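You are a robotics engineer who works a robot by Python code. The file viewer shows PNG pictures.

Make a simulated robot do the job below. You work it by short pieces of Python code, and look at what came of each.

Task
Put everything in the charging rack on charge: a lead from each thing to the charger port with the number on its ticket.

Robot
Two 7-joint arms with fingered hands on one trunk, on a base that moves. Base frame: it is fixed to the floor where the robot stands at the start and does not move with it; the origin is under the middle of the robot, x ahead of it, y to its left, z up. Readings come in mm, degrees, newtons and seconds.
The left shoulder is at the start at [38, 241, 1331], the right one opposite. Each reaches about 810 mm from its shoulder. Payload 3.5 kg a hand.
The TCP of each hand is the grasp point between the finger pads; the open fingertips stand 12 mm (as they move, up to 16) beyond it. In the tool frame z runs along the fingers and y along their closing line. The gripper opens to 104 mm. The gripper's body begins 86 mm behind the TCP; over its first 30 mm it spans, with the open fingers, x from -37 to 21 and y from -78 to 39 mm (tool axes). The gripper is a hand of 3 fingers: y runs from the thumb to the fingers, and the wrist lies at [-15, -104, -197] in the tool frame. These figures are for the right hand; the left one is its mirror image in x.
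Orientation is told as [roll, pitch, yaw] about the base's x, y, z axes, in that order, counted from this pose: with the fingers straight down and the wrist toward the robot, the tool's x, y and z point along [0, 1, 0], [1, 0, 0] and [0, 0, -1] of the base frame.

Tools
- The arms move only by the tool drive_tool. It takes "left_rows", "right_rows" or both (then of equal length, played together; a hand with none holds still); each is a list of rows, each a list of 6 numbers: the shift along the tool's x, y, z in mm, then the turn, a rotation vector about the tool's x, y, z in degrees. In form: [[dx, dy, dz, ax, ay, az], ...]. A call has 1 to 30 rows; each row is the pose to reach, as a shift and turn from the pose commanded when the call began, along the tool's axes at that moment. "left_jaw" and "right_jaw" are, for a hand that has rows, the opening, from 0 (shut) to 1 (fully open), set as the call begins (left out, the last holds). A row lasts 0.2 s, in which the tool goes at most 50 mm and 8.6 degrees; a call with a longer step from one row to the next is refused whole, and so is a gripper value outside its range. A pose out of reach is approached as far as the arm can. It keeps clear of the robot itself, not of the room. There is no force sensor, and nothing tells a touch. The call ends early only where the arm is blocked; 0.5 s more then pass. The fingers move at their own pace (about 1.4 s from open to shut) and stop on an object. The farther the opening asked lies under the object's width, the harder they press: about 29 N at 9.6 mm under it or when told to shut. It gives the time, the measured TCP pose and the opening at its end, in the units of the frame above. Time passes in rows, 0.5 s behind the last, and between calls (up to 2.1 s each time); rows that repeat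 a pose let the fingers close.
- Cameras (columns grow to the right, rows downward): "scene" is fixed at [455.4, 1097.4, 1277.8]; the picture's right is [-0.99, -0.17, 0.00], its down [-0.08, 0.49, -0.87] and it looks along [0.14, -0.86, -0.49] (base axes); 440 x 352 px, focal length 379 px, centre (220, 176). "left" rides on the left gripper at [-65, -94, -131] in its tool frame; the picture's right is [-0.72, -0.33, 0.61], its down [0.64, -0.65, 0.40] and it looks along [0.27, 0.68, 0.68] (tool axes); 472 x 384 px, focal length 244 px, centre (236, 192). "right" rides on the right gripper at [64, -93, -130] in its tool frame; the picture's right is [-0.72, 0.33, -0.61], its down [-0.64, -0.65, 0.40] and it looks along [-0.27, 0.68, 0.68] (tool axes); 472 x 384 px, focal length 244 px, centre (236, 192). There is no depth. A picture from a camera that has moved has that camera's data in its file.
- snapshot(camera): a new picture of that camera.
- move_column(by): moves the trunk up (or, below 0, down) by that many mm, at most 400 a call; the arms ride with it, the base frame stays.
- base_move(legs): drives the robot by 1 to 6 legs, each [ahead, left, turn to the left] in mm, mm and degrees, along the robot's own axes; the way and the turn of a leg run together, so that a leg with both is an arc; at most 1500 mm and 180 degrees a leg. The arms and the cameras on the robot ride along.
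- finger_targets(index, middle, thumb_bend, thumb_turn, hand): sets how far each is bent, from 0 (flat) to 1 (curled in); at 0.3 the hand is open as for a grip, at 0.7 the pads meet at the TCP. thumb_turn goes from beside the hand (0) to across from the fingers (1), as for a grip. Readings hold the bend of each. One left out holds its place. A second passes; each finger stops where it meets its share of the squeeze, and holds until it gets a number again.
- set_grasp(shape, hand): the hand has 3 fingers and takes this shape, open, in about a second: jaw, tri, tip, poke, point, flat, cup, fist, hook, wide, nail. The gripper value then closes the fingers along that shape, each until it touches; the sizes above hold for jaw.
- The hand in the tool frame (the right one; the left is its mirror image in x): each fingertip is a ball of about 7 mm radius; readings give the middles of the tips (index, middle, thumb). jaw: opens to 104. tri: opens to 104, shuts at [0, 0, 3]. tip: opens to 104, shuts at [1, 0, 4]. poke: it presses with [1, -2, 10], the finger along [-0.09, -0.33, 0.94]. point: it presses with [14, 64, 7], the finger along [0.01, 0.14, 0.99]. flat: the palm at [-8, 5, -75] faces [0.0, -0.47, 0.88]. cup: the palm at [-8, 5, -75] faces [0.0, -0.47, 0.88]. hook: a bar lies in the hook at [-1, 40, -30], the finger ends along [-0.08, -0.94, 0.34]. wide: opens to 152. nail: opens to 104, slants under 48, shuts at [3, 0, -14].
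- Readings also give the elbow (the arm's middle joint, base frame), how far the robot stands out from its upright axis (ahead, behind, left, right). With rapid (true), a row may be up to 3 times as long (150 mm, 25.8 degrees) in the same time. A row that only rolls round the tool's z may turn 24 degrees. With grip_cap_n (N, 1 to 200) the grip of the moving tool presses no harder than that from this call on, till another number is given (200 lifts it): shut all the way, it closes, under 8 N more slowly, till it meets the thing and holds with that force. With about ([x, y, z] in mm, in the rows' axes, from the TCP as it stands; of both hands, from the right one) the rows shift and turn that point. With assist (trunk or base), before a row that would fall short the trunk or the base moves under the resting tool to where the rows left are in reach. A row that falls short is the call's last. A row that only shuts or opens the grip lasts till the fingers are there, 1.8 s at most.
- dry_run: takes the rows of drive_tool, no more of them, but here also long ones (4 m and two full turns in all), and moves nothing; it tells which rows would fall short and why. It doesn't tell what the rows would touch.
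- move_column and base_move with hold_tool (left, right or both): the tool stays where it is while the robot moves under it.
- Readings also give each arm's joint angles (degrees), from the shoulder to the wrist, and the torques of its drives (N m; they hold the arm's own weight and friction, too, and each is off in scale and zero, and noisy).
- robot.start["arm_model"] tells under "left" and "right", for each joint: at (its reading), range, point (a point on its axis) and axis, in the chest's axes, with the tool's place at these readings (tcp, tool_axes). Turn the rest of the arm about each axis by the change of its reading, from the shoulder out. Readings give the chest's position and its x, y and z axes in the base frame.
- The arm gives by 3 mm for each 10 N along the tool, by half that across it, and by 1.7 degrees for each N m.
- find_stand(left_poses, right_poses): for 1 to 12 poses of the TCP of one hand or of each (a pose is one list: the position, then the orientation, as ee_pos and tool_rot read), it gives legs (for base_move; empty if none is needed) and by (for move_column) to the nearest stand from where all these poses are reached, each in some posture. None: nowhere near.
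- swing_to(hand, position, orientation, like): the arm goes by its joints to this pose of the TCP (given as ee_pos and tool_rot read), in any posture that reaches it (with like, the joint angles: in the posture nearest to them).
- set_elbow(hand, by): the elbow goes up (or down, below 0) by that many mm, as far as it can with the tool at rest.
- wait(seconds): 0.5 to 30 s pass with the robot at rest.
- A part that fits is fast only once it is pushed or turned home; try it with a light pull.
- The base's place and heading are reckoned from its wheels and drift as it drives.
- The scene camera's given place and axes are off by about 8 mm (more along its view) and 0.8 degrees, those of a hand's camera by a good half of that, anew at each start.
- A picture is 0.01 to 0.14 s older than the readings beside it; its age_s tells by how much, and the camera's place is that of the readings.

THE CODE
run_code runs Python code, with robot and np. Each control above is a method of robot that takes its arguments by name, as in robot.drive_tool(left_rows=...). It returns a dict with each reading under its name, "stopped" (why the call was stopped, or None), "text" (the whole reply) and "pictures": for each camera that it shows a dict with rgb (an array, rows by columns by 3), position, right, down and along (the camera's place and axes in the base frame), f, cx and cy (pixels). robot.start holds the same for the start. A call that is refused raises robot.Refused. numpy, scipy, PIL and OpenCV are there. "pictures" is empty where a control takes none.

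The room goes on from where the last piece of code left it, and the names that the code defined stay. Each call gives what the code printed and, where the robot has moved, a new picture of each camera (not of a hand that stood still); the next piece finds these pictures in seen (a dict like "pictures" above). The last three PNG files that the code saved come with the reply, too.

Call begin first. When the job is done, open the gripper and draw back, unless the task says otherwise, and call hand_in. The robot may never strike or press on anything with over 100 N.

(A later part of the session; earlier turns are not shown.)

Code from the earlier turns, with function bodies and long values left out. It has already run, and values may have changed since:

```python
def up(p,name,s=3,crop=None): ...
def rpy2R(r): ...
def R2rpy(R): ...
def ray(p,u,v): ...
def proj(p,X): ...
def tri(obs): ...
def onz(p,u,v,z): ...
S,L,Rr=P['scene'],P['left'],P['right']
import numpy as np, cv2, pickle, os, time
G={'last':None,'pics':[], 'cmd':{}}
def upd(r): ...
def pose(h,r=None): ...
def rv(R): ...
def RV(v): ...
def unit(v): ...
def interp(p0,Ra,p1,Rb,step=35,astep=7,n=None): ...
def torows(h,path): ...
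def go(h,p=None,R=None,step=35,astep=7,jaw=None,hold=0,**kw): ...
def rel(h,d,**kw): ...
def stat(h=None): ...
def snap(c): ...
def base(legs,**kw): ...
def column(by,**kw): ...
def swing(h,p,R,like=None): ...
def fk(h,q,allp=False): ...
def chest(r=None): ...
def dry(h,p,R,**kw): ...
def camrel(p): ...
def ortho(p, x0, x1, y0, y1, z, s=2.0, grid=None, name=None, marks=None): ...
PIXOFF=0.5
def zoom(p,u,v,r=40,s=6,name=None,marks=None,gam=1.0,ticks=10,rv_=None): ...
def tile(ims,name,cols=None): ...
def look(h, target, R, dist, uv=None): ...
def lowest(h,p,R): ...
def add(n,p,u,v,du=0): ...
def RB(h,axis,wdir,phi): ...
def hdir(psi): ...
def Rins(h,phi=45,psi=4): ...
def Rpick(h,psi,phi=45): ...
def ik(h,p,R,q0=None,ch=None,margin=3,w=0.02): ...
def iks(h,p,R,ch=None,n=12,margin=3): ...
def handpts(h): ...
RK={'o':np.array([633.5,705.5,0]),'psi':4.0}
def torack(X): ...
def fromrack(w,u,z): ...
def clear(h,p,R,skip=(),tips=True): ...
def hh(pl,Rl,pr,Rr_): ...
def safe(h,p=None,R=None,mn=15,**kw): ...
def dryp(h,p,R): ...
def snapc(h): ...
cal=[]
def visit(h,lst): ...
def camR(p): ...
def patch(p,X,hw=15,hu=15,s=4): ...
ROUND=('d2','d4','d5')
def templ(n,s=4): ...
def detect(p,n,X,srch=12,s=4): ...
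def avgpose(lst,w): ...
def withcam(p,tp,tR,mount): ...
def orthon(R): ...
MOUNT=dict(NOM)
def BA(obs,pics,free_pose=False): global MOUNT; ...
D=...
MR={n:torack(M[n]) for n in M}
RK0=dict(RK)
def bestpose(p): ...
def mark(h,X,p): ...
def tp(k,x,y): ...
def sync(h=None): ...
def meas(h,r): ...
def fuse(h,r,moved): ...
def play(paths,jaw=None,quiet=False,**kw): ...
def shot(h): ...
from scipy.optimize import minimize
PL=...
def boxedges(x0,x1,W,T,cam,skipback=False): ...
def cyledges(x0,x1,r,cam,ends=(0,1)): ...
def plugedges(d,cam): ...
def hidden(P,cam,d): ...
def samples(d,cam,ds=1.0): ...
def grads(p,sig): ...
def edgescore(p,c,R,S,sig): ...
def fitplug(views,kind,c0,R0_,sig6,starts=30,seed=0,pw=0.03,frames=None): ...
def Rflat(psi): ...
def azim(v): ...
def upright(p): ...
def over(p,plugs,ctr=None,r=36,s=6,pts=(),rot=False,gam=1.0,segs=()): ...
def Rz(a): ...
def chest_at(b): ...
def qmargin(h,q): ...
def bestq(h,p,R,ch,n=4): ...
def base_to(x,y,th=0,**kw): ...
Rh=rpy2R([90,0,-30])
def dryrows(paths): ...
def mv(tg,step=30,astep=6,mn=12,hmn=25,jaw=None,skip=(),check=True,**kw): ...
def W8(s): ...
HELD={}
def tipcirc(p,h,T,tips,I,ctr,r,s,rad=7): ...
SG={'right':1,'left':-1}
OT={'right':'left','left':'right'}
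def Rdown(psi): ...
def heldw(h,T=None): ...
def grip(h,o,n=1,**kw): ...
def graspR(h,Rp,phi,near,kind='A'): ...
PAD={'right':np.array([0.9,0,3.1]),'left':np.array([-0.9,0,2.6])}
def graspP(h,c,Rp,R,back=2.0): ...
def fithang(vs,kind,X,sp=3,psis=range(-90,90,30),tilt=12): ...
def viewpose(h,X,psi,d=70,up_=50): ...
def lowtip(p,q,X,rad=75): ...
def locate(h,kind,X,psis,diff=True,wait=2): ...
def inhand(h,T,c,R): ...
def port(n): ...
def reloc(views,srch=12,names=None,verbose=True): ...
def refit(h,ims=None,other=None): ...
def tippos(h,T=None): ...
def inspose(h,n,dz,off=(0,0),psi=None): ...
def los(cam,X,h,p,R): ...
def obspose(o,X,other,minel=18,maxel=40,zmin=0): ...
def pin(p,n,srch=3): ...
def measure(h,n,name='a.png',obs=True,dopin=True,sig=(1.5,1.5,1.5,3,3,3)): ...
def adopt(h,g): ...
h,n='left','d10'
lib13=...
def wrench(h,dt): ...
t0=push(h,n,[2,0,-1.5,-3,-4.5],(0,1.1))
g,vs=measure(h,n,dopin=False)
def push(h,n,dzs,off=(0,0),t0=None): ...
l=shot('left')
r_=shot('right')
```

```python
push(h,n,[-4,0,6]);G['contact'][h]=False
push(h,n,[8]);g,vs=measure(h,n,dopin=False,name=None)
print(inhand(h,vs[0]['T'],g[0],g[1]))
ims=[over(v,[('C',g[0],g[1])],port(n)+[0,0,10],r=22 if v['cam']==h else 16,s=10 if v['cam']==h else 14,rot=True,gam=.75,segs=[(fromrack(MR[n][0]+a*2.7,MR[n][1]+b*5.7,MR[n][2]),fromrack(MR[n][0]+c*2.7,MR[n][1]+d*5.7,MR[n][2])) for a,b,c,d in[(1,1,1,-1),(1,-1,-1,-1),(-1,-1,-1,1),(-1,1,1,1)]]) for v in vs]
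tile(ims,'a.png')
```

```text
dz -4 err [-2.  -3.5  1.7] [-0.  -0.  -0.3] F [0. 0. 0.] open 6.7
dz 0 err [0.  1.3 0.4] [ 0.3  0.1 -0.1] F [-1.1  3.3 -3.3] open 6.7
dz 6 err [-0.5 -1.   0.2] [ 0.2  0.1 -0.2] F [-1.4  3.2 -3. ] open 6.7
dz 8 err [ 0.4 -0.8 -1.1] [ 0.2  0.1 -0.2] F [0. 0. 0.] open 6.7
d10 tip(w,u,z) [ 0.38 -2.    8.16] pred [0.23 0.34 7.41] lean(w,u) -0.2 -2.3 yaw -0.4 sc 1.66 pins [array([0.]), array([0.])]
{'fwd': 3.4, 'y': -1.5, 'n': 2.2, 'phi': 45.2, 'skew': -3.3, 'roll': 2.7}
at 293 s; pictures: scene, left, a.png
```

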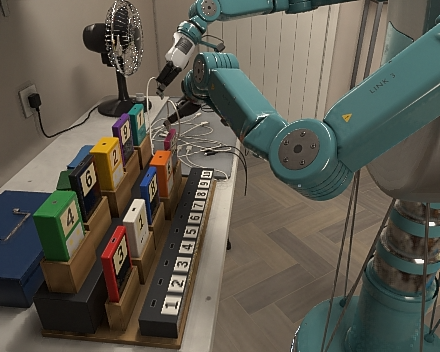

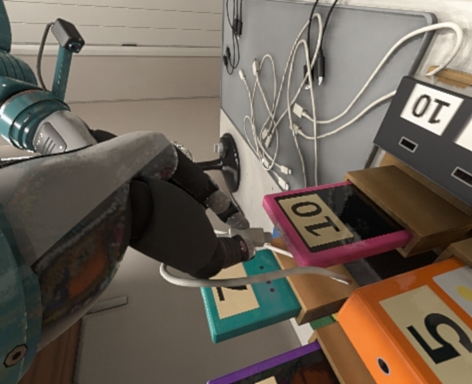

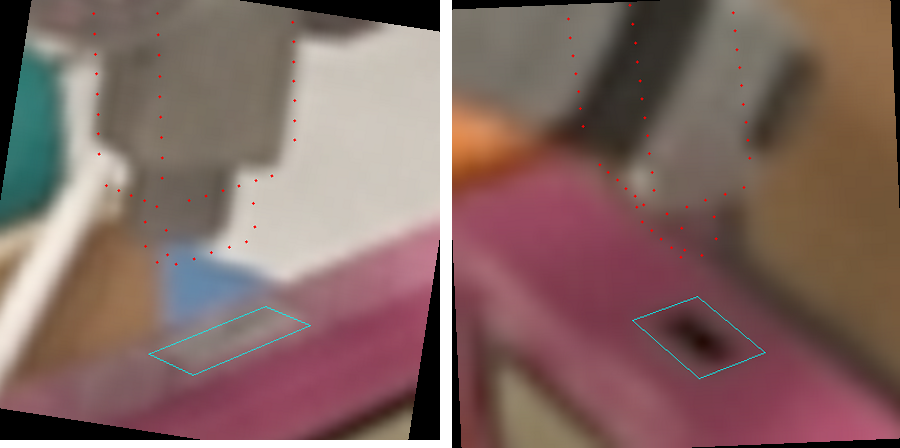

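```python
lib14=r'''
def fingersph(h,kind):
    s=SG[h];w=PL[kind]['W']/2;L=[]
    for t in range(0,50,4): L.append([s*1.,w+5+.45*t,3-.89*t,7.8+t*.04])
    for t in range(0,24,3): L.append([s*.5,-w-6-.66*t,2.5-.75*t,9+t*.06])
    for t in np.linspace(0,1,10): L.append([0,-w-21-t*14,-14-t*45,11+t*6])
    return np.array(L)
def occl(X,cam,sph):
    d=X-cam;L=np.linalg.norm(d,axis=1);d=d/L[:,None];v=sph[:,:3]-cam
    t=d@v.T;dist=np.sqrt(np.maximum((v**2).sum(1)[None]-t**2,0))
    return ((dist<sph[:,3][None])&(t<L[:,None]+2)).any(1)
def fitheld(views,h,T,c0,R0_,sig6,starts=40,pw=0.02,seed=0):
    kind=HELD[h][0];d=PL[kind];sig6=np.array(sig6,float)
    if kind=='B':sig6[3]=0
    idx=np.nonzero(sig6)[0];sph=fingersph(h,kind);sph[:,:3]=T[0]+sph[:,:3]@T[1].T;piv=np.array([-3.,0,0])
    def un(x):
        v=np.zeros(6);v[idx]=x*sig6[idx];R=R0_@RV(v[3:]);return c0+R0_@(v[:3]+piv)-R@piv,R
    def mk(x):
        c,R=un(x);out=[]
        for p in views:
            P,D,w=samples(d,R.T@(p['position']-c),0.7);m=~occl(c+P@R.T,p['position'],sph)
            w=w*np.where(P[:,0]>d['L']/2+.1,2.5,1);out.append((P[m],D[m],w[m]))
        return out
    wv=[1]+[.6]*(len(views)-1)
    def cost(x,SS,sig):
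        c,R=un(x);return -np.average([edgescore(p,c,R,S,sig) if len(S[0])>3 else 0 for p,S in zip(views,SS)],weights=wv)+pw*(x**2).sum()
    rs=np.random.RandomState(seed);SS=mk(np.zeros(len(idx)))
    X0=np.vstack([np.zeros(len(idx)),rs.randn(starts*30,len(idx))]);cs=[cost(x,SS,1.1) for x in X0];res=[]
    for i in np.argsort(cs)[:max(3,starts//5)]:
        x=X0[i]
        for sig,st in((1.0,.3),(0.65,.12)):
            SS=mk(x);r=minimize(cost,x,args=(SS,sig),method='Nelder-Mead',options=dict(initial_simplex=np.vstack([x,x+st*np.eye(len(x))]),xatol=.01,fatol=1e-3,maxfev=400));x=r.x
        res.append((r.fun,x))
    res.sort(key=lambda t:t[0]);c,R=un(res[0][1]);return c,R,round(float(-res[0][0]),2)
def sockfit(p,n,srch=2.0):
    X=port(n);u=proj(p,X);r=16;u0=int(u[0])-r;v0=int(u[1])-r
    if u0<0 or v0<0 or u0+2*r>472 or v0+2*r>384: return None
    I=np.asarray(p['rgb'])[v0:v0+2*r,u0:u0+2*r].astype(float);ss=6
    U,V=np.meshgrid(u0+(np.arange(2*r*ss)+.5)/ss,v0+(np.arange(2*r*ss)+.5)/ss)
    D=p['along']+p['right']*((U-p['cx'])/p['f'])[...,None]+p['down']*((V-p['cy'])/p['f'])[...,None]
    Q=torack(p['position']+D*((X[2]-p['position'][2])/D[...,2])[...,None])-MR[n];W,Uu=Q[...,0],Q[...,1]
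    if n in ROUND: rr=np.hypot(W,Uu);inn=rr<3;out=rr<4;ms=rr<7
    elif n[0]=='p': inn=(abs(W)<2.6)&(abs(Uu)<6.4);out=(abs(W)<3.7)&(abs(Uu)<7.5);ms=(abs(W)<7)&(abs(Uu)<11)
    else: inn=(abs(W)<1.65)&(abs(Uu)<4.6);out=(abs(W)<2.7)&(abs(Uu)<5.7);ms=(abs(W)<4.2)&(abs(Uu)<10)
    b=lambda m:cv2.GaussianBlur(m.astype(np.float32),(0,0),0.75*ss)
    A,B,Mk=b(inn),b(out),b(ms);best=None;k=int(srch*ss);Sc=np.zeros((2*k+1,2*k+1))
    for i in range(-k,k+1):
        for j in range(-k,k+1):
            g=lambda m:np.roll(m,(i,j),(0,1))[ss//2::ss,ss//2::ss]
            if (i%2 or j%2) : Sc[i+k,j+k]=np.nan;continue
            w=g(Mk);m=w>0.5;F=np.c_[np.ones(m.sum()),g(A)[m],g(B)[m]];Y=I[m]
            co=np.linalg.lstsq(F,Y,rcond=None)[0];Sc[i+k,j+k]=1-((Y-F@co)**2).sum()/(((Y-Y.mean(0))**2).sum()+m.sum()*12)
    Sc=Sc[::2,::2];i,j=np.unravel_index(np.nanargmax(Sc),Sc.shape)
    if not(0<i<Sc.shape[0]-1 and 0<j<Sc.shape[1]-1): return None
    di=.5*(Sc[i-1,j]-Sc[i+1,j])/(Sc[i-1,j]-2*Sc[i,j]+Sc[i+1,j]-1e-9);dj=.5*(Sc[i,j-1]-Sc[i,j+1])/(Sc[i,j-1]-2*Sc[i,j]+Sc[i,j+1]-1e-9)
    return u+np.array([2*(j+dj)-k,2*(i+di)-k])/ss+0.5/ss,float(Sc[i,j])
def pin(p,n,srch=3):
    d=sockfit(p,n,srch)
    if not d or d[1]<0.5: print('no socket in',p['cam'],d and round(d[1],2));return p
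    X=port(n);o,r=ray(p,*d[0]);v=X-o;sh=v-r*(v@r);q=dict(p);q['position']=p['position']+sh;q['pinshift']=sh;return q
def sockseg(n):
    w,u,z=MR[n]
    if n in ROUND: P=[fromrack(w+4*np.cos(t),u+4*np.sin(t),z) for t in np.linspace(0,2*np.pi,13)]
    else:
        a,b=(3.7,7.5) if n[0]=='p' else (2.7,5.7);P=[fromrack(w+i*a,u+j*b,z) for i,j in[(1,1),(1,-1),(-1,-1),(-1,1),(1,1)]]
    return list(zip(P[:-1],P[1:]))
def measure(h,n,name='a.png',obs=True,dopin=True,sig=(1.2,1,1.2,3,4,4),vs=None):
    vs=vs or [shot(h)]+([shot(OT[h])] if obs else [])
    T=vs[0]['T'];k,c,R=heldw(h,T)
    if dopin:
        vs=[pin(p,n) for p in vs];sh=vs[0].get('pinshift',np.zeros(3));c=c+sh;T=(T[0]+sh,T[1])
    g=fitheld(vs,h,T,c,R,sig);tip=g[0]+g[1][:,0]*(PL[k]['L']/2+PL[k]['tl']);e=torack(tip)-MR[n]
    Rr=Rz(-RK['psi'])@g[1];a=Rr[:,0];wd=Rr[:,1]*np.sign(Rr[1,1])
    print(n,'tip(w,u,z)',e.round(2),'pred',(torack(tippos(h))-MR[n]).round(1),'lean(w,u) %.1f %.1f yaw %.1f'%(np.degrees(a[0]),-np.degrees(a[1]),np.degrees(-wd[0])),'sc',g[2],'pins',[v.get('pinshift',np.zeros(1)).round(1).tolist() for v in vs])
    if name: tile([over(v,[(k,g[0],g[1])],port(n)+[0,0,e[2]/2+7],r=25 if v['cam']==h else 17,s=8 if v['cam']==h else 12,rot=True,gam=.75,segs=sockseg(n)) for v in vs],name)
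    return g,vs
'''
open('/workdir/lib14.py','w').write(lib14); exec(lib14)
t1=time.time();g,vs=measure(h,n,sig=(1.5,1.2,1.2,3,5,7));print(inhand(h,vs[0]['T'],g[0],g[1]),time.time()-t1)
```

```text
no socket in left 0.36
d10 tip(w,u,z) [ 0.04 -4.78 10.09] pred [0.1 0.3 7.6] lean(w,u) -1.8 -17.1 yaw 0.9 sc 2.06 pins [[0.0], [-0.2, -0.0, -0.1]]
{'fwd': 1.9, 'y': 0.4, 'n': 2.6, 'phi': 42.6, 'skew': -17.9, 'roll': 4.8} 4.348179817199707
at 293 s; pictures: a.png
```

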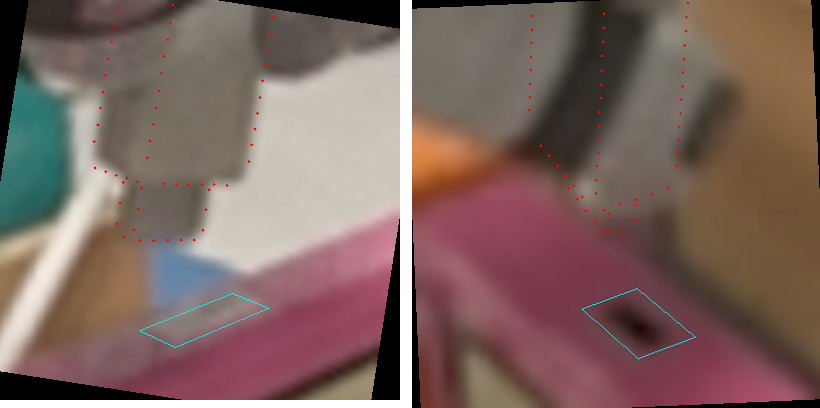

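```python
adopt(h,g);mv({h:inspose(h,n,14)},step=8,astep=3,mn=0);mv({h:inspose(h,n,7)},step=3,mn=0);W8(.5);g,vs=measure(h,n);stat(h)
```

```text
d10 tip(w,u,z) [0.32 1.51 7.37] pred [-0.1 -0.4  6.7] lean(w,u) 0.7 -1.6 yaw -0.9 sc 2.38 pins [[-0.8, -1.3, 0.7], [0.3, -0.4, -0.6]]
left [704.9 318.5 930.2] [ 47.3 -18.  -90.8] open 6.5 err [-0.35  0.76 -0.78] [ 0.2   0.06 -0.19] q [ 42.  19. -50.  91.  47. -30. -55.]
at 296 s; pictures: scene, left, a.png
```

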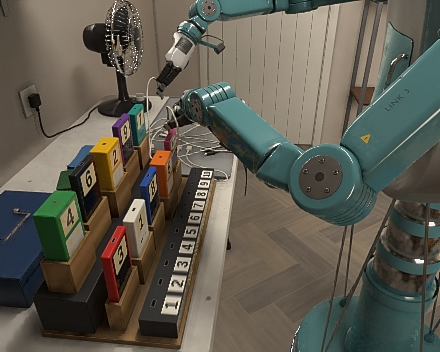

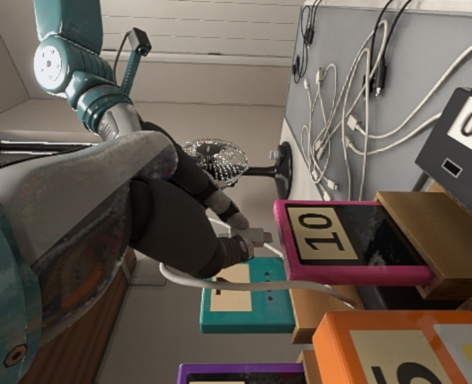

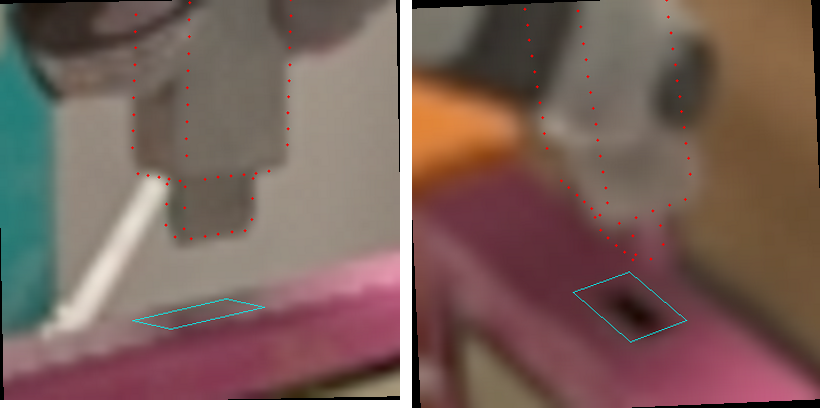

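```python
lib15=r'''
def rackpts(w,u,z,rk=None):
    rk=rk or RK
    return rk['o']+np.asarray(w)[...,None]*hdir(rk['psi'])-np.asarray(u)[...,None]*hdir(rk['psi']+90)+np.asarray(z)[...,None]*np.array([0,0,1.])
def facegrid(n,w,pad=0,s=2,rk=None):
    u=MR[n][1]+np.arange(-(24+pad)*s,(24+pad)*s+1)/s;z=MR[n][2]-np.arange((2-pad)*s,(44+pad)*s+1)/s
    Z,U=np.meshgrid(z,u,indexing='ij');return rackpts(np.full_like(U,w),U,Z,rk)
def warp(p,PP):
    uv=proj(p,PP)-PIXOFF
    return cv2.remap(np.asarray(p['rgb']).astype(np.float32),uv[...,0].astype(np.float32),uv[...,1].astype(np.float32),cv2.INTER_CUBIC),uv
def hp(I,s=2): 
    g=np.log(np.maximum(I.mean(2),0)+20).astype(np.float32);return cv2.GaussianBlur(g,(0,0),0.5*s)-cv2.GaussianBlur(g,(0,0),3*s)
def ncc(a,b): a=a-a.mean();b=b-b.mean();return float((a*b).sum()/np.sqrt((a*a).sum()*(b*b).sum()+1e-9))
def ticket(p,n,srch=4):
    w,T=TICK[n];I,uv=warp(p,facegrid(n,w,srch));r=cv2.matchTemplate(hp(I),T[4:-4,4:-4],cv2.TM_CCOEFF_NORMED)[4:-4,4:-4]
    i,j=np.unravel_index(r.argmax(),r.shape)
    if not(0<i<r.shape[0]-1 and 0<j<r.shape[1]-1): return None
    di=.5*(r[i-1,j]-r[i+1,j])/(r[i-1,j]-2*r[i,j]+r[i+1,j]-1e-9);dj=.5*(r[i,j-1]-r[i,j+1])/(r[i,j-1]-2*r[i,j]+r[i,j+1]-1e-9)
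    X=fromrack(w,MR[n][1],MR[n][2]-23);Y=fromrack(w,MR[n][1]+(j+dj)/2-srch,MR[n][2]-23-((i+di)/2-srch))
    return X,proj(p,Y),float(r[i,j])
'''
open('/workdir/lib15.py','w').write(lib15); exec(lib15)
calv=[withcam(p,p['T0'][0]+D[k,:3],RV(D[k,3:])@p['T0'][1],MOUNT[p['cam']]) for k,p in enumerate(cal)]
pickle.dump([{k:v for k,v in p.items()} for p in calv],open('/workdir/calv.pkl','wb'))
TICK={};ims=[]
for nn in ['d3','d1','d8','d5','d10','d4','d6','d2','d9','d7']:
    w0=MR[nn][0]-(17 if nn in ROUND else 10 if nn in('d1','d7') else 6);c=[]
    for p in calv:
        PP=facegrid(nn,w0,rk=RK0);uv=proj(p,PP);d=p['position']-PP.mean((0,1));Dd=np.linalg.norm(d);cs=-d@hdir(RK0['psi'])/Dd
        if uv.min()>0 and uv[...,0].max()<472 and uv[...,1].max()<384 and cs>0.35 and -d@p['along']>0: c.append((Dd/cs,p))
    c.sort(key=lambda t:t[0]);V=[p for _,p in c[:9]]
    ws=np.arange(w0-5,w0+5,.25);N=np.array([[[ncc(a,b) for a in H] for b in H] for H in ([hp(warp(p,facegrid(nn,w,rk=RK0))[0]) for p in V] for w in ws)])
    Nm=N.max(0);good=np.nonzero((Nm>0.8).sum(1)>=max(2,(Nm>0.8).sum(1).max()-2))[0]
    sc=N[:,good][:,:,good].mean((1,2));w=ws[sc.argmax()];Is=[warp(V[i],facegrid(nn,w,rk=RK0))[0] for i in good[:4]]
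    TICK[nn]=(w,np.mean([hp(I) for I in Is],0).astype(np.float32));print(nn,round(MR[nn][0]-w,2),len(V),len(good),sc.max().round(2),end=' | ')
    ims.append(np.clip(np.mean(Is,0),0,255).astype(np.uint8))
tile(ims,'a.png',10);pickle.dump(TICK,open('/workdir/tick.pkl','wb'))
for v in [shot('left'),shot('right')]:
    t=ticket(v,n);print(v['cam'],t and (t[1]-proj(v,t[0]),t[2]))
```

```text
d3 6.75 9 4 0.89 | d1 10.0 9 6 0.9 | d8 7.0 9 5 0.93 | d5 17.0 9 6 0.95 | d10 7.0 9 6 0.88 | d4 17.0 9 6 0.92 | d6 7.0 9 5 0.89 | d2 17.0 9 4 0.93 | d9 7.0 9 4 0.95 | d7 10.0 9 6 0.94 | left (array([-0.42, -0.73]), 0.9363322257995605)
right (array([-0.19, -0.06]), 0.7824702262878418)
at 296 s; pictures: a.png
```

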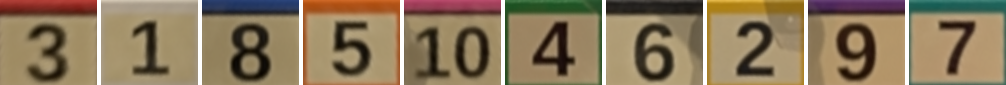

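```python
lib16=r'''
def pinto(p,X,uv):
    o,r=ray(p,*uv);v=X-o;return v-r*(v@r)
def pin(p,n,srch=3):
    d=sockfit(p,n,srch) if not G.get('nosock') else None;X=port(n);el=np.degrees(np.arcsin(unit(p['position']-X)[2]));L=[];tag=''
    if d and d[1]>0.6 and el>17: L.append((pinto(p,X,d[0]),1.0));tag+='s'
    if n in TICK:
        t=ticket(p,n) if n[0]=='d' else label(p,n)
        if t and t[2]>0.7: L.append((pinto(p,t[0],t[1]),2.0 if t[2]>0.88 else 0.5));tag+='t'
    if not L: print('no pin in',p['cam']);return p
    if len(L)==2 and np.linalg.norm(L[0][0]-L[1][0])>0.7: print('pins differ',p['cam'],L[0][0],L[1][0])
    sh=sum(a*b for a,b in L)/sum(b for a,b in L);q=dict(p);q['position']=p['position']+sh;q['pinshift']=sh;return q
'''
open('/workdir/lib16.py','w').write(lib16); exec(lib16)
g,vs=measure(h,n,name=None);adopt(h,g)
mv({h:inspose(h,n,4)},step=2,mn=0);W8(.5);g,vs=measure(h,n)
```

```text
pins differ right [ 0.3  -0.43 -0.56] [0.11 0.09 0.17]
d10 tip(w,u,z) [ 1.25 -0.52  6.49] pred [-0.1 -0.4  6.7] lean(w,u) 0.9 -1.7 yaw -1.3 sc 2.39 pins [[0.3, 0.5, -0.3], [0.2, -0.3, -0.3]]
pins differ right [ 0.36 -0.45 -0.57] [0.13 0.13 0.24]
d10 tip(w,u,z) [0.47 0.1  3.91] pred [0.3 0.3 4.3] lean(w,u) -1.1 0.1 yaw -1.3 sc 2.61 pins [[0.3, 0.8, -0.7], [0.3, -0.3, -0.3]]
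at 297 s; pictures: scene, a.png
```

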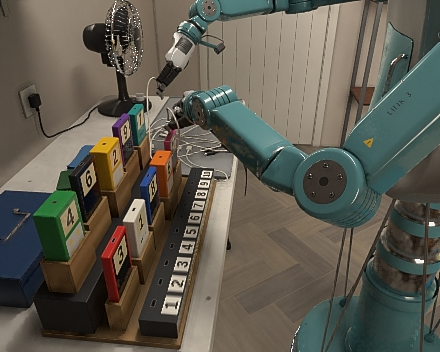

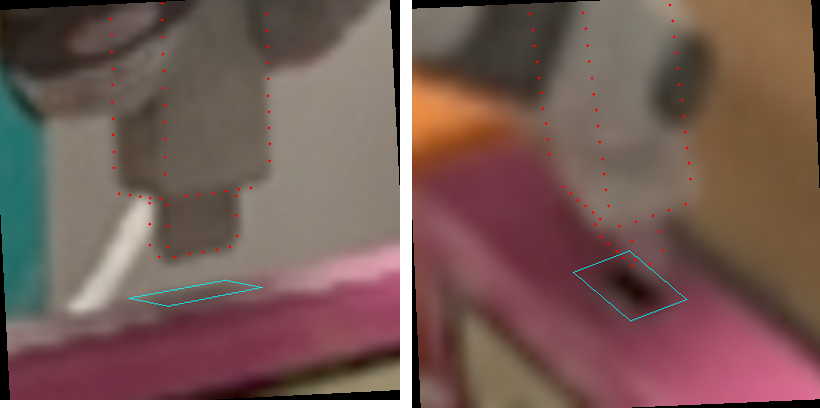

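```python
PL['C']['tl']=6.2
adopt(h,g);G['contact'][h]=True
t0=push(h,n,[2,0.5,-1,-2.5]);G['nosock']=True;g,vs=measure(h,n);G['nosock']=False
```

```text
dz 2 err [ 0.1 -0.8  0.2] [-0.2  0.1 -0. ] F [0. 0. 0.] open 6.5
dz 0.5 err [-1.7 -0.7  0.1] [-0.1  0.  -0. ] F [-1.1  0.9  1.1] open 6.5
dz -1 err [-0.1 -1.1  1.5] [-0.1 -0.1  0. ] F [-1.8  1.1  1.8] open 6.5
dz -2.5 err [-0.1 -1.2  2.7] [-0.1 -0.1 -0.1] F [ 1.6 -0.9  1.2] open 6.5
d10 tip(w,u,z) [-1.24  0.33 -0.92] pred [ 0.  -0.  -2.5] lean(w,u) -1.9 -1.9 yaw -0.7 sc 2.35 pins [[0.1, 0.7, -1.2], [-0.3, 0.1, -0.0]]
at 299 s; pictures: scene, left, a.png
```

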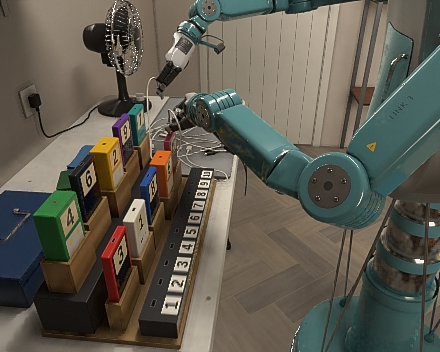

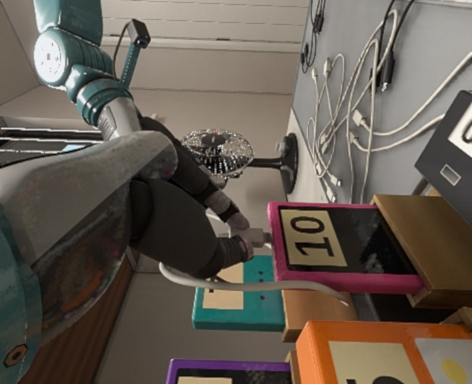

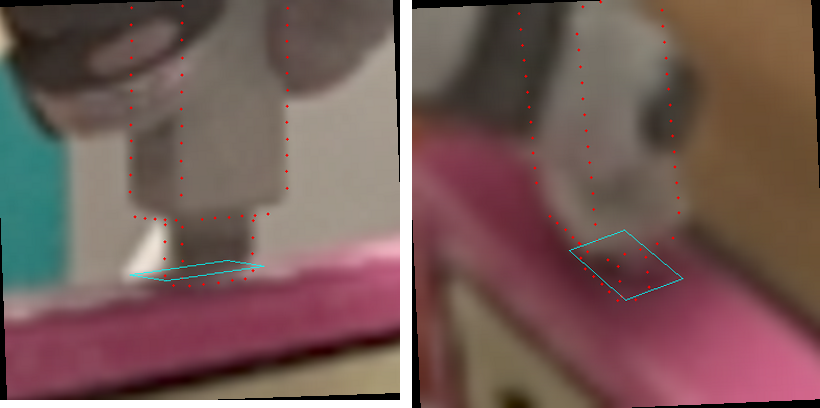

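```python
def trueerr(h,n):
    p=snap(h);q=withcam(p,*G['cmd'][h],MOUNT[h]);t=ticket(q,n,6) if n[0]=='d' else label(q,n,6)
    sh=pinto(q,t[0],t[1]);r=unit(t[0]-q['position']);side=unit(np.cross([0,0,1],r));upv=np.cross(r,side)
    return round(float(sh@upv/upv[2]),2),round(float(sh@side),2),round(t[2],2)
def tap(h,n,off,dz=-2.5,up_=2.0):
    p0,R=G['cmd'][h];p1,R=inspose(h,n,up_,off);p2,_=inspose(h,n,dz,off);pu=p0.copy();pu[2]=p1[2]
    path=[(pu,R)]*2+[(p1,R)]*3+interp(p1,R,p2,R,1.5);r=play({h:path})
    e=trueerr(h,n);print(off,'up/side/ncc',e,'read',(G['meas'][h][0]-p2).round(1));return e
print(trueerr(h,n))
for off in [(0.6,0),(1.2,0),(-0.6,0),(-1.2,0),(1.8,0)]:
    e=tap(h,n,off)
    if e[0]<0.3: break
```

```text
(1.19, -0.39, 0.93)
(0.6, 0) up/side/ncc (1.13, 0.13, 0.93) read [ 0.2 -0.2  1.3]
(1.2, 0) up/side/ncc (1.11, -0.23, 0.93) read [-0.4 -0.6  1.2]
(-0.6, 0) up/side/ncc (0.8, -0.4, 0.93) read [ 0.6 -0.5  1.5]
(-1.2, 0) up/side/ncc (0.74, -0.4, 0.93) read [ 0.7 -0.6  1.5]
(1.8, 0) up/side/ncc (0.95, 0.42, 0.93) read [ 0.1 -0.3  1.7]
at 309 s; pictures: scene
```

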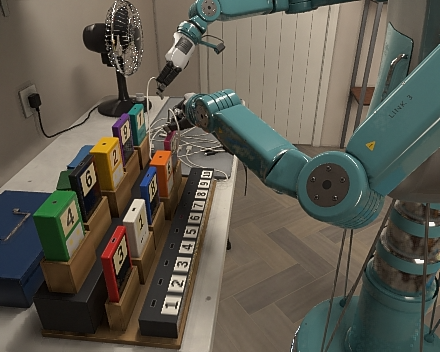

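```python
ps_=G['pics'][-6:]
tile([zoom(p,268,238,17,12,ticks=0,gam=.7).rotate(-90) for p in ps_],'a.png',3)
```

```text
at 309 s; pictures: a.png
```

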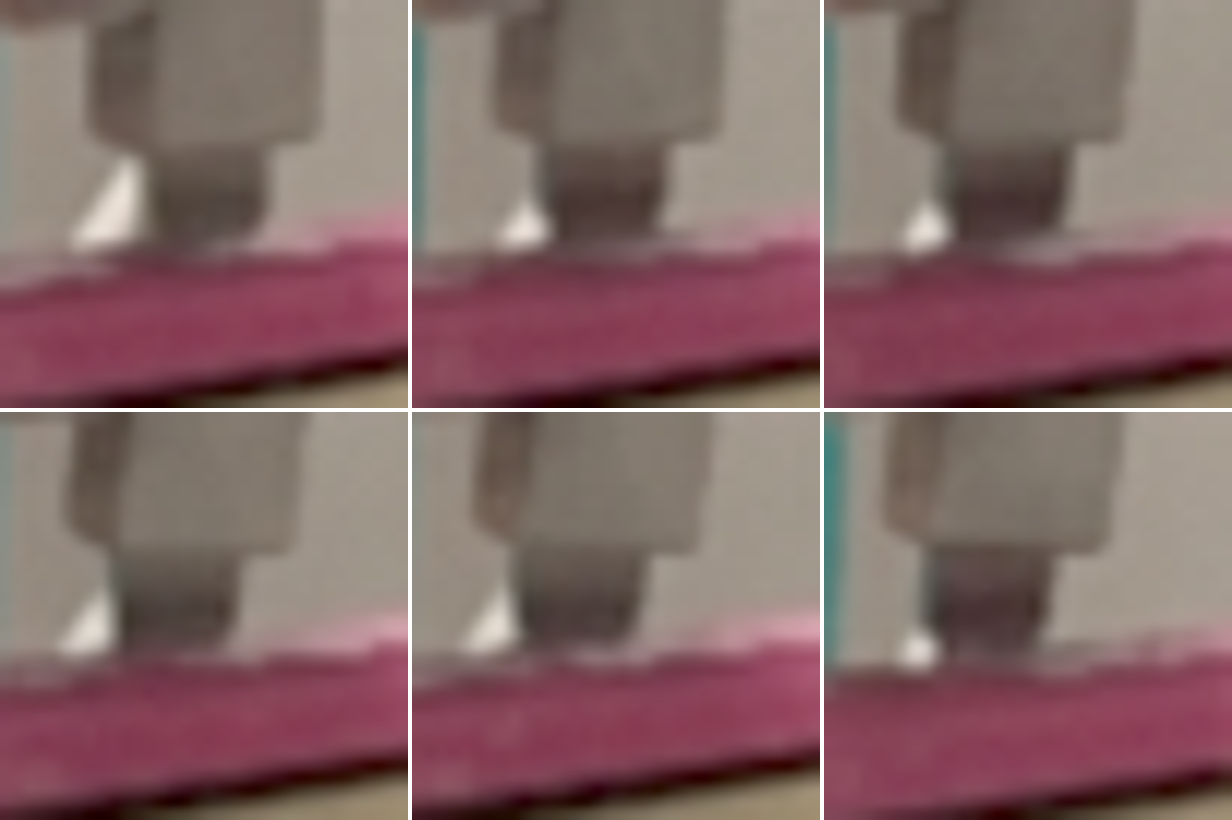

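```python
G['nosock']=True;g,vs=measure(h,n,name=None,sig=(1.5,1.2,1.2,3,5,7));print(inhand(h,vs[0]['T'],g[0],g[1]))
p0,Ra=G['cmd'][h];piv=p0+Ra@PAD[h];Rn=Rins(h,45,RK['psi'])
pn=piv-Rn@PAD[h]+3.5*hdir(RK['psi']+90)+[0,0,1.0]
r=play({h:interp(p0,Ra,pn,Rn,n=14)});print(r['left_opening'],r['left_fingertips'])
l=shot('left');r_=shot('right')
tile([over(l,[],port(n)+[0,0,14],r=30,s=7,pts=[port(n)],rot=True,gam=.75),over(r_,[],port(n)+[0,0,14],r=24,s=9,pts=[port(n)],rot=True,gam=.75)],'a.png')
```

```text
d10 tip(w,u,z) [ 3.   -2.5   0.11] pred [ 1.8 -0.  -2.5] lean(w,u) 2.2 -6.1 yaw -2.0 sc 2.4 pins [[0.2, 0.5, -0.4], [0.0, 0.1, 0.1]]
{'fwd': 1.3, 'y': -0.2, 'n': 4.3, 'phi': 44.3, 'skew': -25.2, 'roll': -0.7}
4.8 [[-5.6, -16.1, -9.4], [9.3, -2.6, -58.7], [6.5, 8.9, -5.9]]
at 312 s; pictures: scene, left, a.png
```

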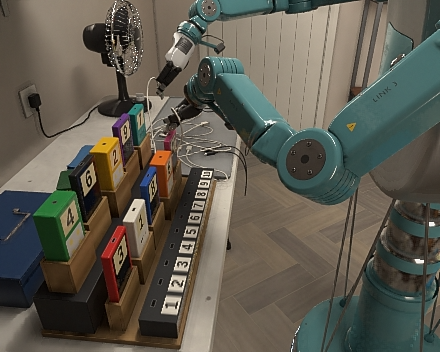

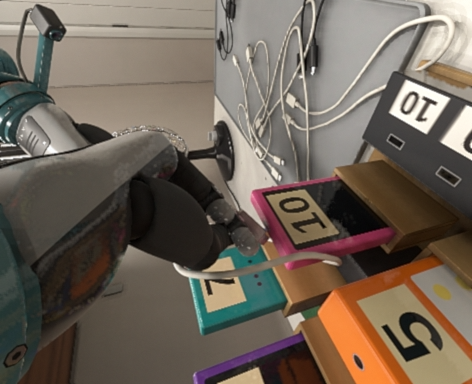

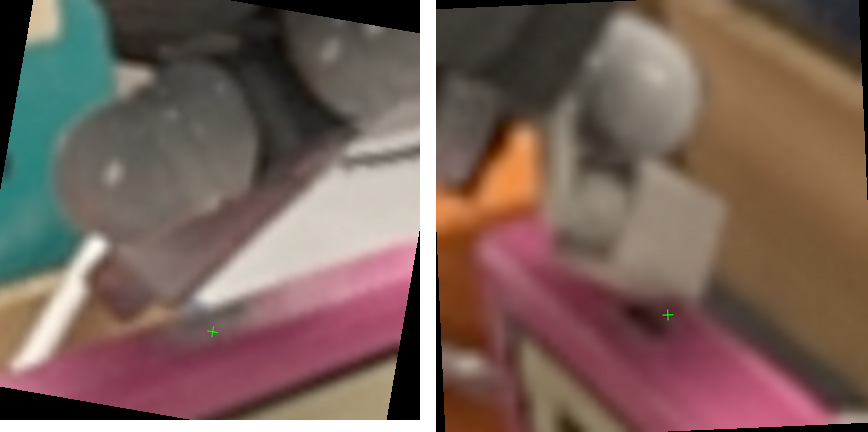

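```python
G['contact']['left']=False;G['nosock']=False
mv({'left':(G['cmd']['left'][0]+[0,0,70],None)},step=10,mn=0)
mv({'left':[([690,380,1040],Rins('left',45,4)),([620,400,1020],Rins('left',45,4)),([610,380,990],Rins('left',45,4)),([590,330,960],Rins('left',45,4))],
    'right':[([730,150,1060],Rins('right',45,4)),([650,130,1110],Rpick('right',140,45)),([630,170,1250],Rpick('right',90,45)),([605,280,1410],Rh)]},step=20)
stat();grip('left',0.4);mv({'left':([540,380,950],Rins('left',45,4))});W8(3);HELD.pop('left')
```

```text
left [590.2 329.8 960.7] [ 45.   -0.1 -85.7] open 0.0 err [ 0.11 -0.11  0.39] [-0.06 -0.    0.17] q [ 36.  18. -52. 122.  17. -70. -35.]
right [ 604.8  279.4 1410.6] [ 90.5   0.2 -29.9] open 6.8 err [-0.09 -0.28  0.28] [ 0.25 -0.04  0.05] q [120.  49. -78. 132.  38. -65. 169.]
base [127.0, 341.0, 0.1] chest [165.4, 340.1, 1234.7] [0.9944, 0.0004, -0.1061] out [500.0, 240.0, 379.0, 516.0] t 324.6
at 330 s; pictures: scene, right, left
```

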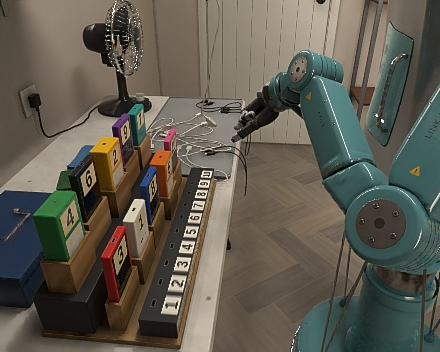

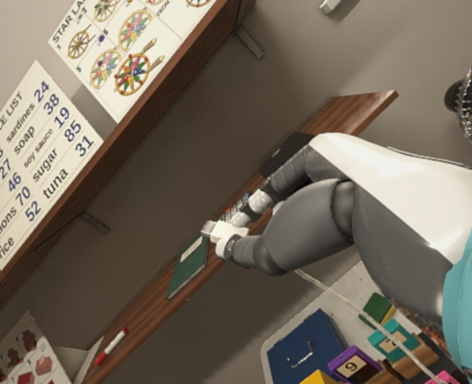

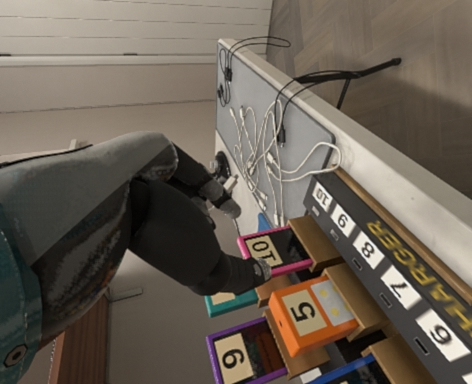

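```python
def views(h,X,psis,**kw):
    vs=[]
    for ps in psis:
        mv({h:viewpose(h,X,ps,**kw)});W8(1.5);vs.append(shot(h))
    return vs
def showviews(vs,r=55,s=4):
    tile([zoom(p,200 if p['cam']=='right' else 272,268,r,s,ticks=10,gam=.8) for p in vs],'a.png')
l=shot('left');s_=snap('scene');print(tri([(l,230,183),(S,207,112)]))
vs=views('left',np.array([610,270,895.]),(-35,35));showviews(vs)
```

```text
(array([634.36, 226.54, 928.6 ]), [17.4, 10.08])
at 338 s; pictures: scene, left, a.png
```

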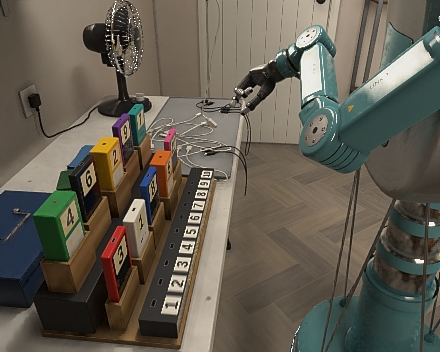

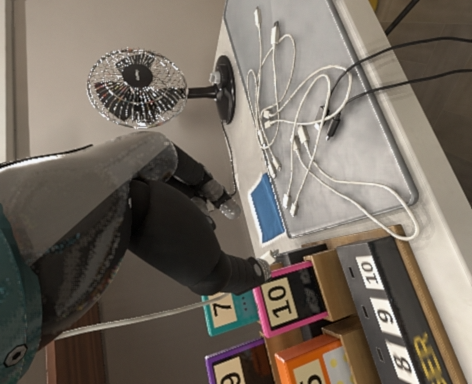

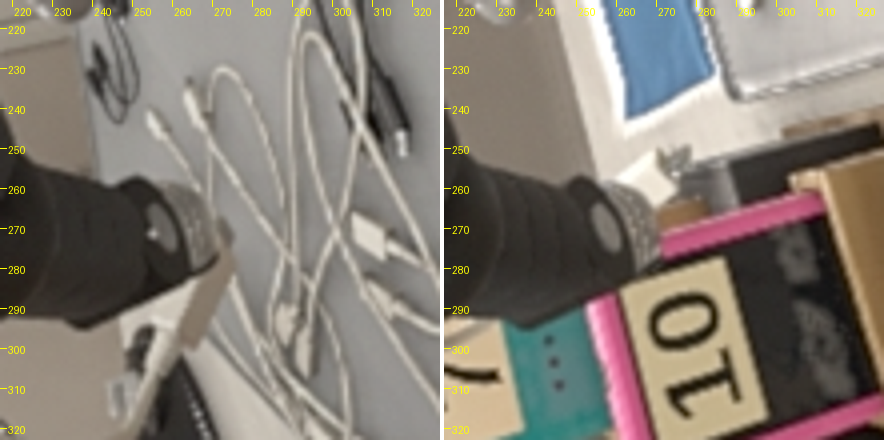

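```python
X,e=tri([(vs[0],265,285),(vs[1],264,262)]);print(X,e)
grip('left',0.06)
vs=views('left',X,(35,-35),up_=55);showviews(vs)
```

```text
[620.98 251.85 911.28] [0.43, 0.44]
at 346 s; pictures: scene, left, a.png
```

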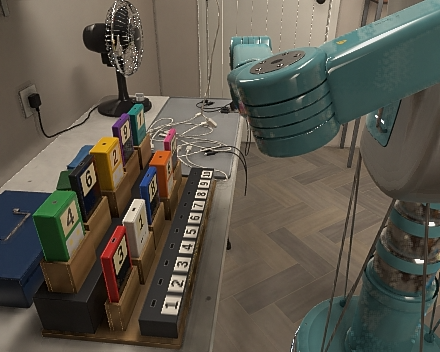

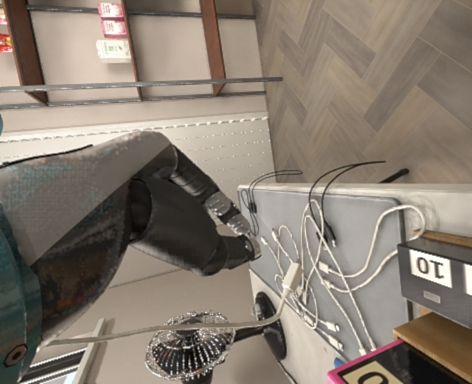

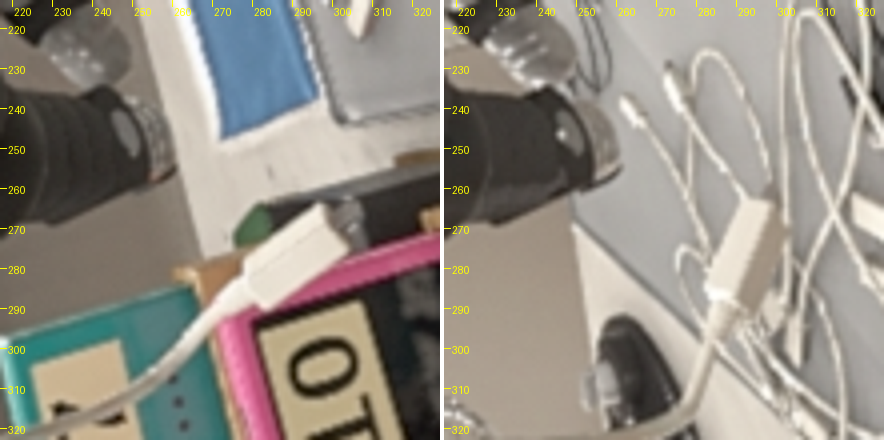

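```python
def frame(a,roll):
    a=unit(a);w=unit(np.cross(a,[1,0,0.05]));return np.array([a,w,np.cross(a,w)]).T@RV([roll,0,0])
def fitclick(vs,kind,rear,front):
    A,e1=tri([(p,*u) for p,u in zip(vs,rear)]);B,e2=tri([(p,*u) for p,u in zip(vs,front)]);k=0 if kind=='B' else 1
    res=[fitplug(vs,kind,(A+B)/2,frame(B-A,r),[1.5,1.2,1.2,12*k,5,5],10,pw=0.02) for r in (range(0,180,30) if k else [0,0])]
    c,R,sc=max(res,key=lambda r:r[2]);f=fitplug(vs,kind,c,R,[1,1,1,6*k,3,3],14,pw=0.01)
    n=f[1][:,2]*np.sign(f[1][0,2]);print(kind,'L %.1f'%np.linalg.norm(B-A),e1,e2,'c',f[0],'axis',f[1][:,0],'normal',n,'az %.0f'%azim(n),[float(r[2]) for r in res],f[2])
    tile([over(p,[(kind,f[0],f[1])],r=26,s=6) for p in vs],'a.png');return f
f=fitclick(vs,'C',[(281,285),(287.5,288)],[(302,270),(297.5,265)])
```

```text
C L 25.2 [0.24, 0.25] [0.05, 0.04] c [621.21 252.44 912.11] axis [-0.53 -0.41 -0.74] normal [ 0.1   0.84 -0.53] az 83 [2.81, 2.53, 2.43, 2.77, 2.93, 2.8] 2.79
at 346 s; pictures: a.png
```

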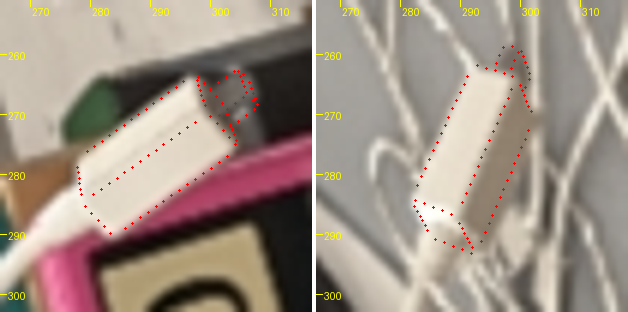

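```python
ch=chest()
for dlt in (-80,-60,-40,-20,0,20,40,60):
    top=bestq('right',[605,280,1410],Rz(dlt)@Rh,ch,6);s=''
    for k in (1,-1):
        Rp=Rz(dlt)@f[1];R=RB('left',Rp[:,0],k*Rp[:,1],10);s+=' | z%s %s'%(R[:,2].round(1),bestq('left',f[0],R,ch,6))
    print(dlt,top,s)
```

```text
-80 (3, array([ 164,  -20, -128,   85,   93, -112, -154]))  | z[-0.9  0.   0.4] (-1, None) | z[ 0.7  0.1 -0.7] (30, array([ 65,   7, -81,  94,  32, -66, -38]))
-60 (4, array([ 159,   -1, -114,  106,   74, -111, -152]))  | z[-0.9 -0.3  0.4] (-1, None) | z[ 0.7  0.4 -0.7] (19, array([ 54,  -4, -71,  88,  13, -82, -30]))
-40 (3, array([ 144,   18,  -97,  122,   50, -112, -164]))  | z[-0.7 -0.6  0.4] (-1, None) | z[ 0.5  0.6 -0.7] (8, array([ 49, -15, -64,  77,  -3, -90, -21]))
-20 (5, array([ 70, -14, -24, 132, 159, 110, -81]))  | z[-0.5 -0.8  0.4] (-1, None) | z[ 0.3  0.7 -0.7] (3, array([ 69, -20, -84,  60,  20, -94,  11]))
0 (12, array([ 79,  22, -28, 132,  29, -92, 129]))  | z[-0.2 -0.9  0.4] (-1, None) | z[ 0.   0.8 -0.7] (-1, None)
20 (20, array([114,  57, -75, 124,  55, -34, 146]))  | z[ 0.1 -0.9  0.4] (-1, None) | z[-0.3  0.7 -0.7] (-1, None)
40 (36, array([ 78,  38, -29, 108,  91, -51,  89]))  | z[ 0.4 -0.8  0.4] (-1, None) | z[-0.5  0.6 -0.7] (-1, None)
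60 (43, array([  77,   22,  -17,   88,  -73,   72, -116]))  | z[ 0.7 -0.6  0.4] (-1, None) | z[-0.7  0.4 -0.7] (-1, None)
at 346 s; pictures: none, as the robot has not moved
```

```python
mv({'left':viewpose('left',X,0,d=110,up_=55)})
r=upd(robot.set_elbow(hand='right',by=-120));print(r['right_joint angles'],r['right_elbow'],r['stopped'])
for dlt in (-30,-45,-60): print(dlt,dryrows({'right':interp(*G['cmd']['right'],np.array([625,280,1410.]),Rz(dlt)@Rh,10,4)}))
```

```text
[86.0, 31.8, -37.5, 132.2, 33.1, -85.1, 140.6] [453.0, -44.0, 1205.8] None
-30 None
-45 None
-60 None
at 349 s; pictures: scene, left
```

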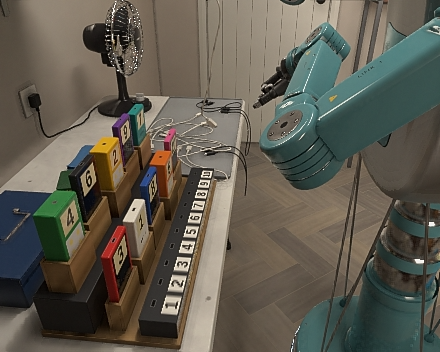

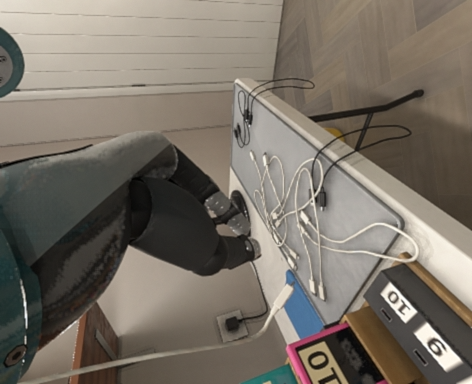

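```python
mv({'right':([625,280,1420],Rz(-60)@Rh)},step=10,astep=3);stat('right');W8(3)
X=np.array([625,280,0])+Rz(-60)@(f[0]-[605,280,0])+[0,0,10]
vs=views('left',X,(-35,35),up_=55);showviews(vs)
```

```text
right [ 623.8  279.7 1419.6] [ 89.9  -0.1 -89.6] open 7.0 err [-0.61 -0.15 -0.2 ] [-0.05  0.05  0.2 ] q [  79.  -23.  -39.  102.  -64. -116.  108.]
Traceback (most recent call last):
  File "code73", line 4, in <module>
    vs=views('left',X,(-35,35),up_=55);showviews(vs)
  File "code68", line 5, in views
    mv({h:viewpose(h,X,ps,**kw)});W8(1.5);vs.append(shot(h))
    ~~^^^^^^^^^^^^^^^^^^^^^^^^^^^
Exception: dry: left hand would fall short: row 8, 9, 10, 11, 12 (row 8: the arm would meet the other arm; short by 5.0 mm and 4.0 degrees; the last pose is in reach with the trunk moved by 50.0 mm; with assist the robot looks for a place from which the rows are in reach)
at 361 s; pictures: scene, right, left
```

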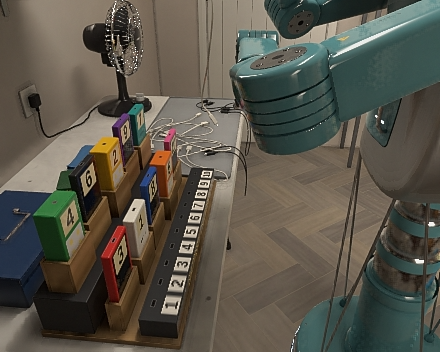

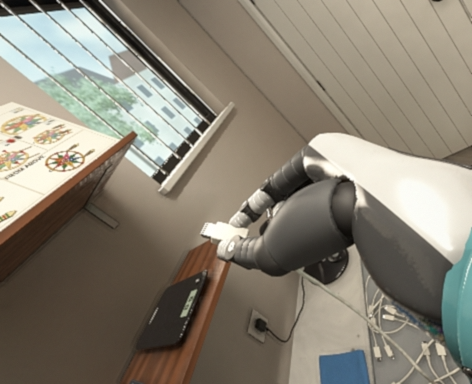

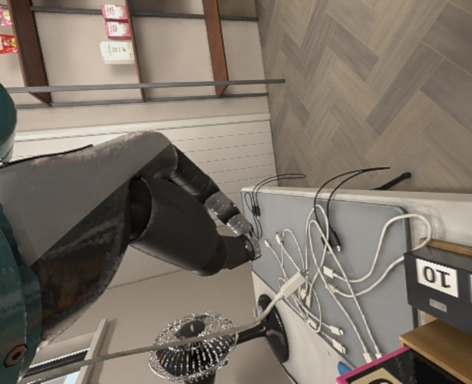

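```python
vs=[shot('left')]+views('left',X,(8,),up_=55);showviews(vs);print(G['last']['right_elbow'])
```

```text
[449.6, 231.8, 1173.4]
at 367 s; pictures: scene, left, a.png
```

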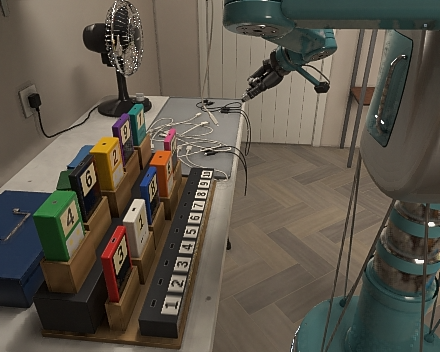

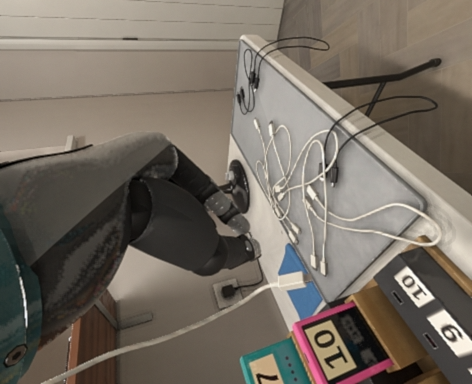

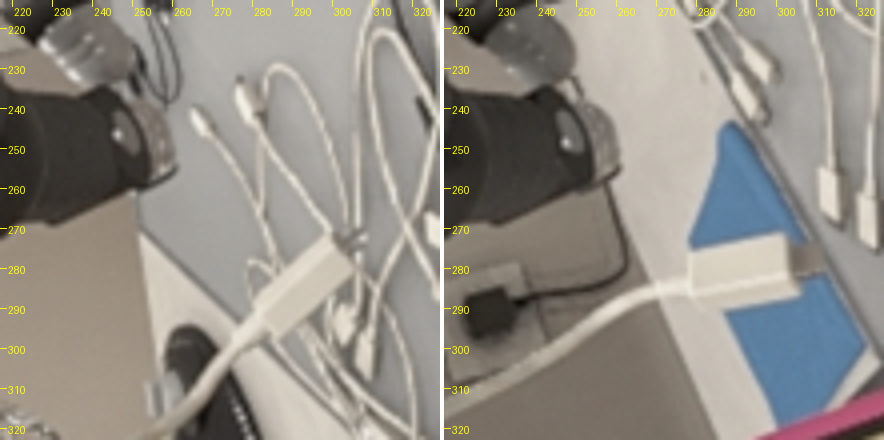

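```python
f=fitclick(vs,'C',[(282.5,292),(279,283)],[(303,275),(304,279)])
h='left'
for phi in (0,10):
    R=graspR(h,f[1],phi,Rins(h,45,0));print(R[:,2],dryrows({h:interp(*G['cmd'][h],f[0]+13*R[:,2],R,30,6)}))
```

```text
C L 25.7 [1.03, 1.01] [0.76, 0.78] c [615.43 254.19 922.33] axis [-0.62  0.26 -0.74] normal [ 0.76  0.43 -0.49] az 29 [2.27, 1.92, 2.0, 1.89, 1.86, 2.2] 2.29
[ 0.76  0.43 -0.49] left hand would fall short: row 1, 2, 3, 4, 5 (row 1: the arm would meet the other arm; short by 4.0 mm and 1.0 degrees; the last pose is in reach with the trunk moved by 50.0 mm; with assist the robot looks for a place from which the rows are in reach)
[ 0.64  0.47 -0.61] left hand would fall short: row 1, 2, 3, 4, 5 (row 1: the arm would meet the other arm; short by 22.0 mm and 6.0 degrees; the last pose is in reach with the trunk moved by 50.0 mm; with assist the robot looks for a place from which the rows are in reach)
at 367 s; pictures: scene, a.png
```

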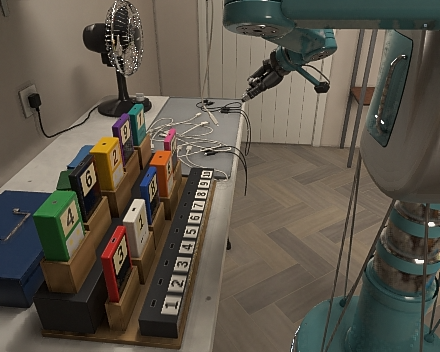

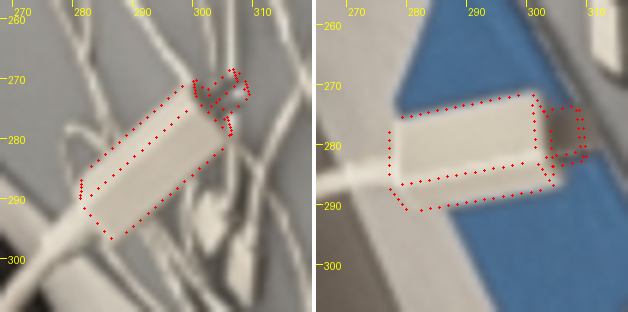

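```python
mv({'left':viewpose('left',X,-10,d=80,up_=45)})
column(80,hold_tool='both');stat();print(G['last']['right_elbow'],G['last']['left_elbow'])
for phi in (0,10):
    R=graspR(h,f[1],phi,Rins(h,45,0));print(R[:,2],dryrows({h:interp(*G['cmd'][h],f[0]+13*R[:,2],R,30,6)}))
```

```text
left [528.9 254.3 967. ] [  45.     0.2 -100. ] open 5.4 err [0. 0. 0.] [0. 0. 0.] q [  85.   13. -121.  111.    1.  -43.   34.]
right [ 624.6  278.4 1419.1] [ 89.9  -0.1 -89.6] open 7.0 err [0. 0. 0.] [0. 0. 0.] q [  62.  -17.  -46.  106.  -65. -113.  117.]
base [127.0, 341.0, 0.1] chest [149.1, 339.8, 1313.2] [0.9983, 0.0005, -0.0578] out [512.0, 240.0, 348.0, 306.0] t 369.5
[418.7, 209.1, 1183.8] [465.5, 624.1, 1254.2]
[ 0.76  0.43 -0.49] None
[ 0.64  0.47 -0.61] None
at 369 s; pictures: scene, left
```

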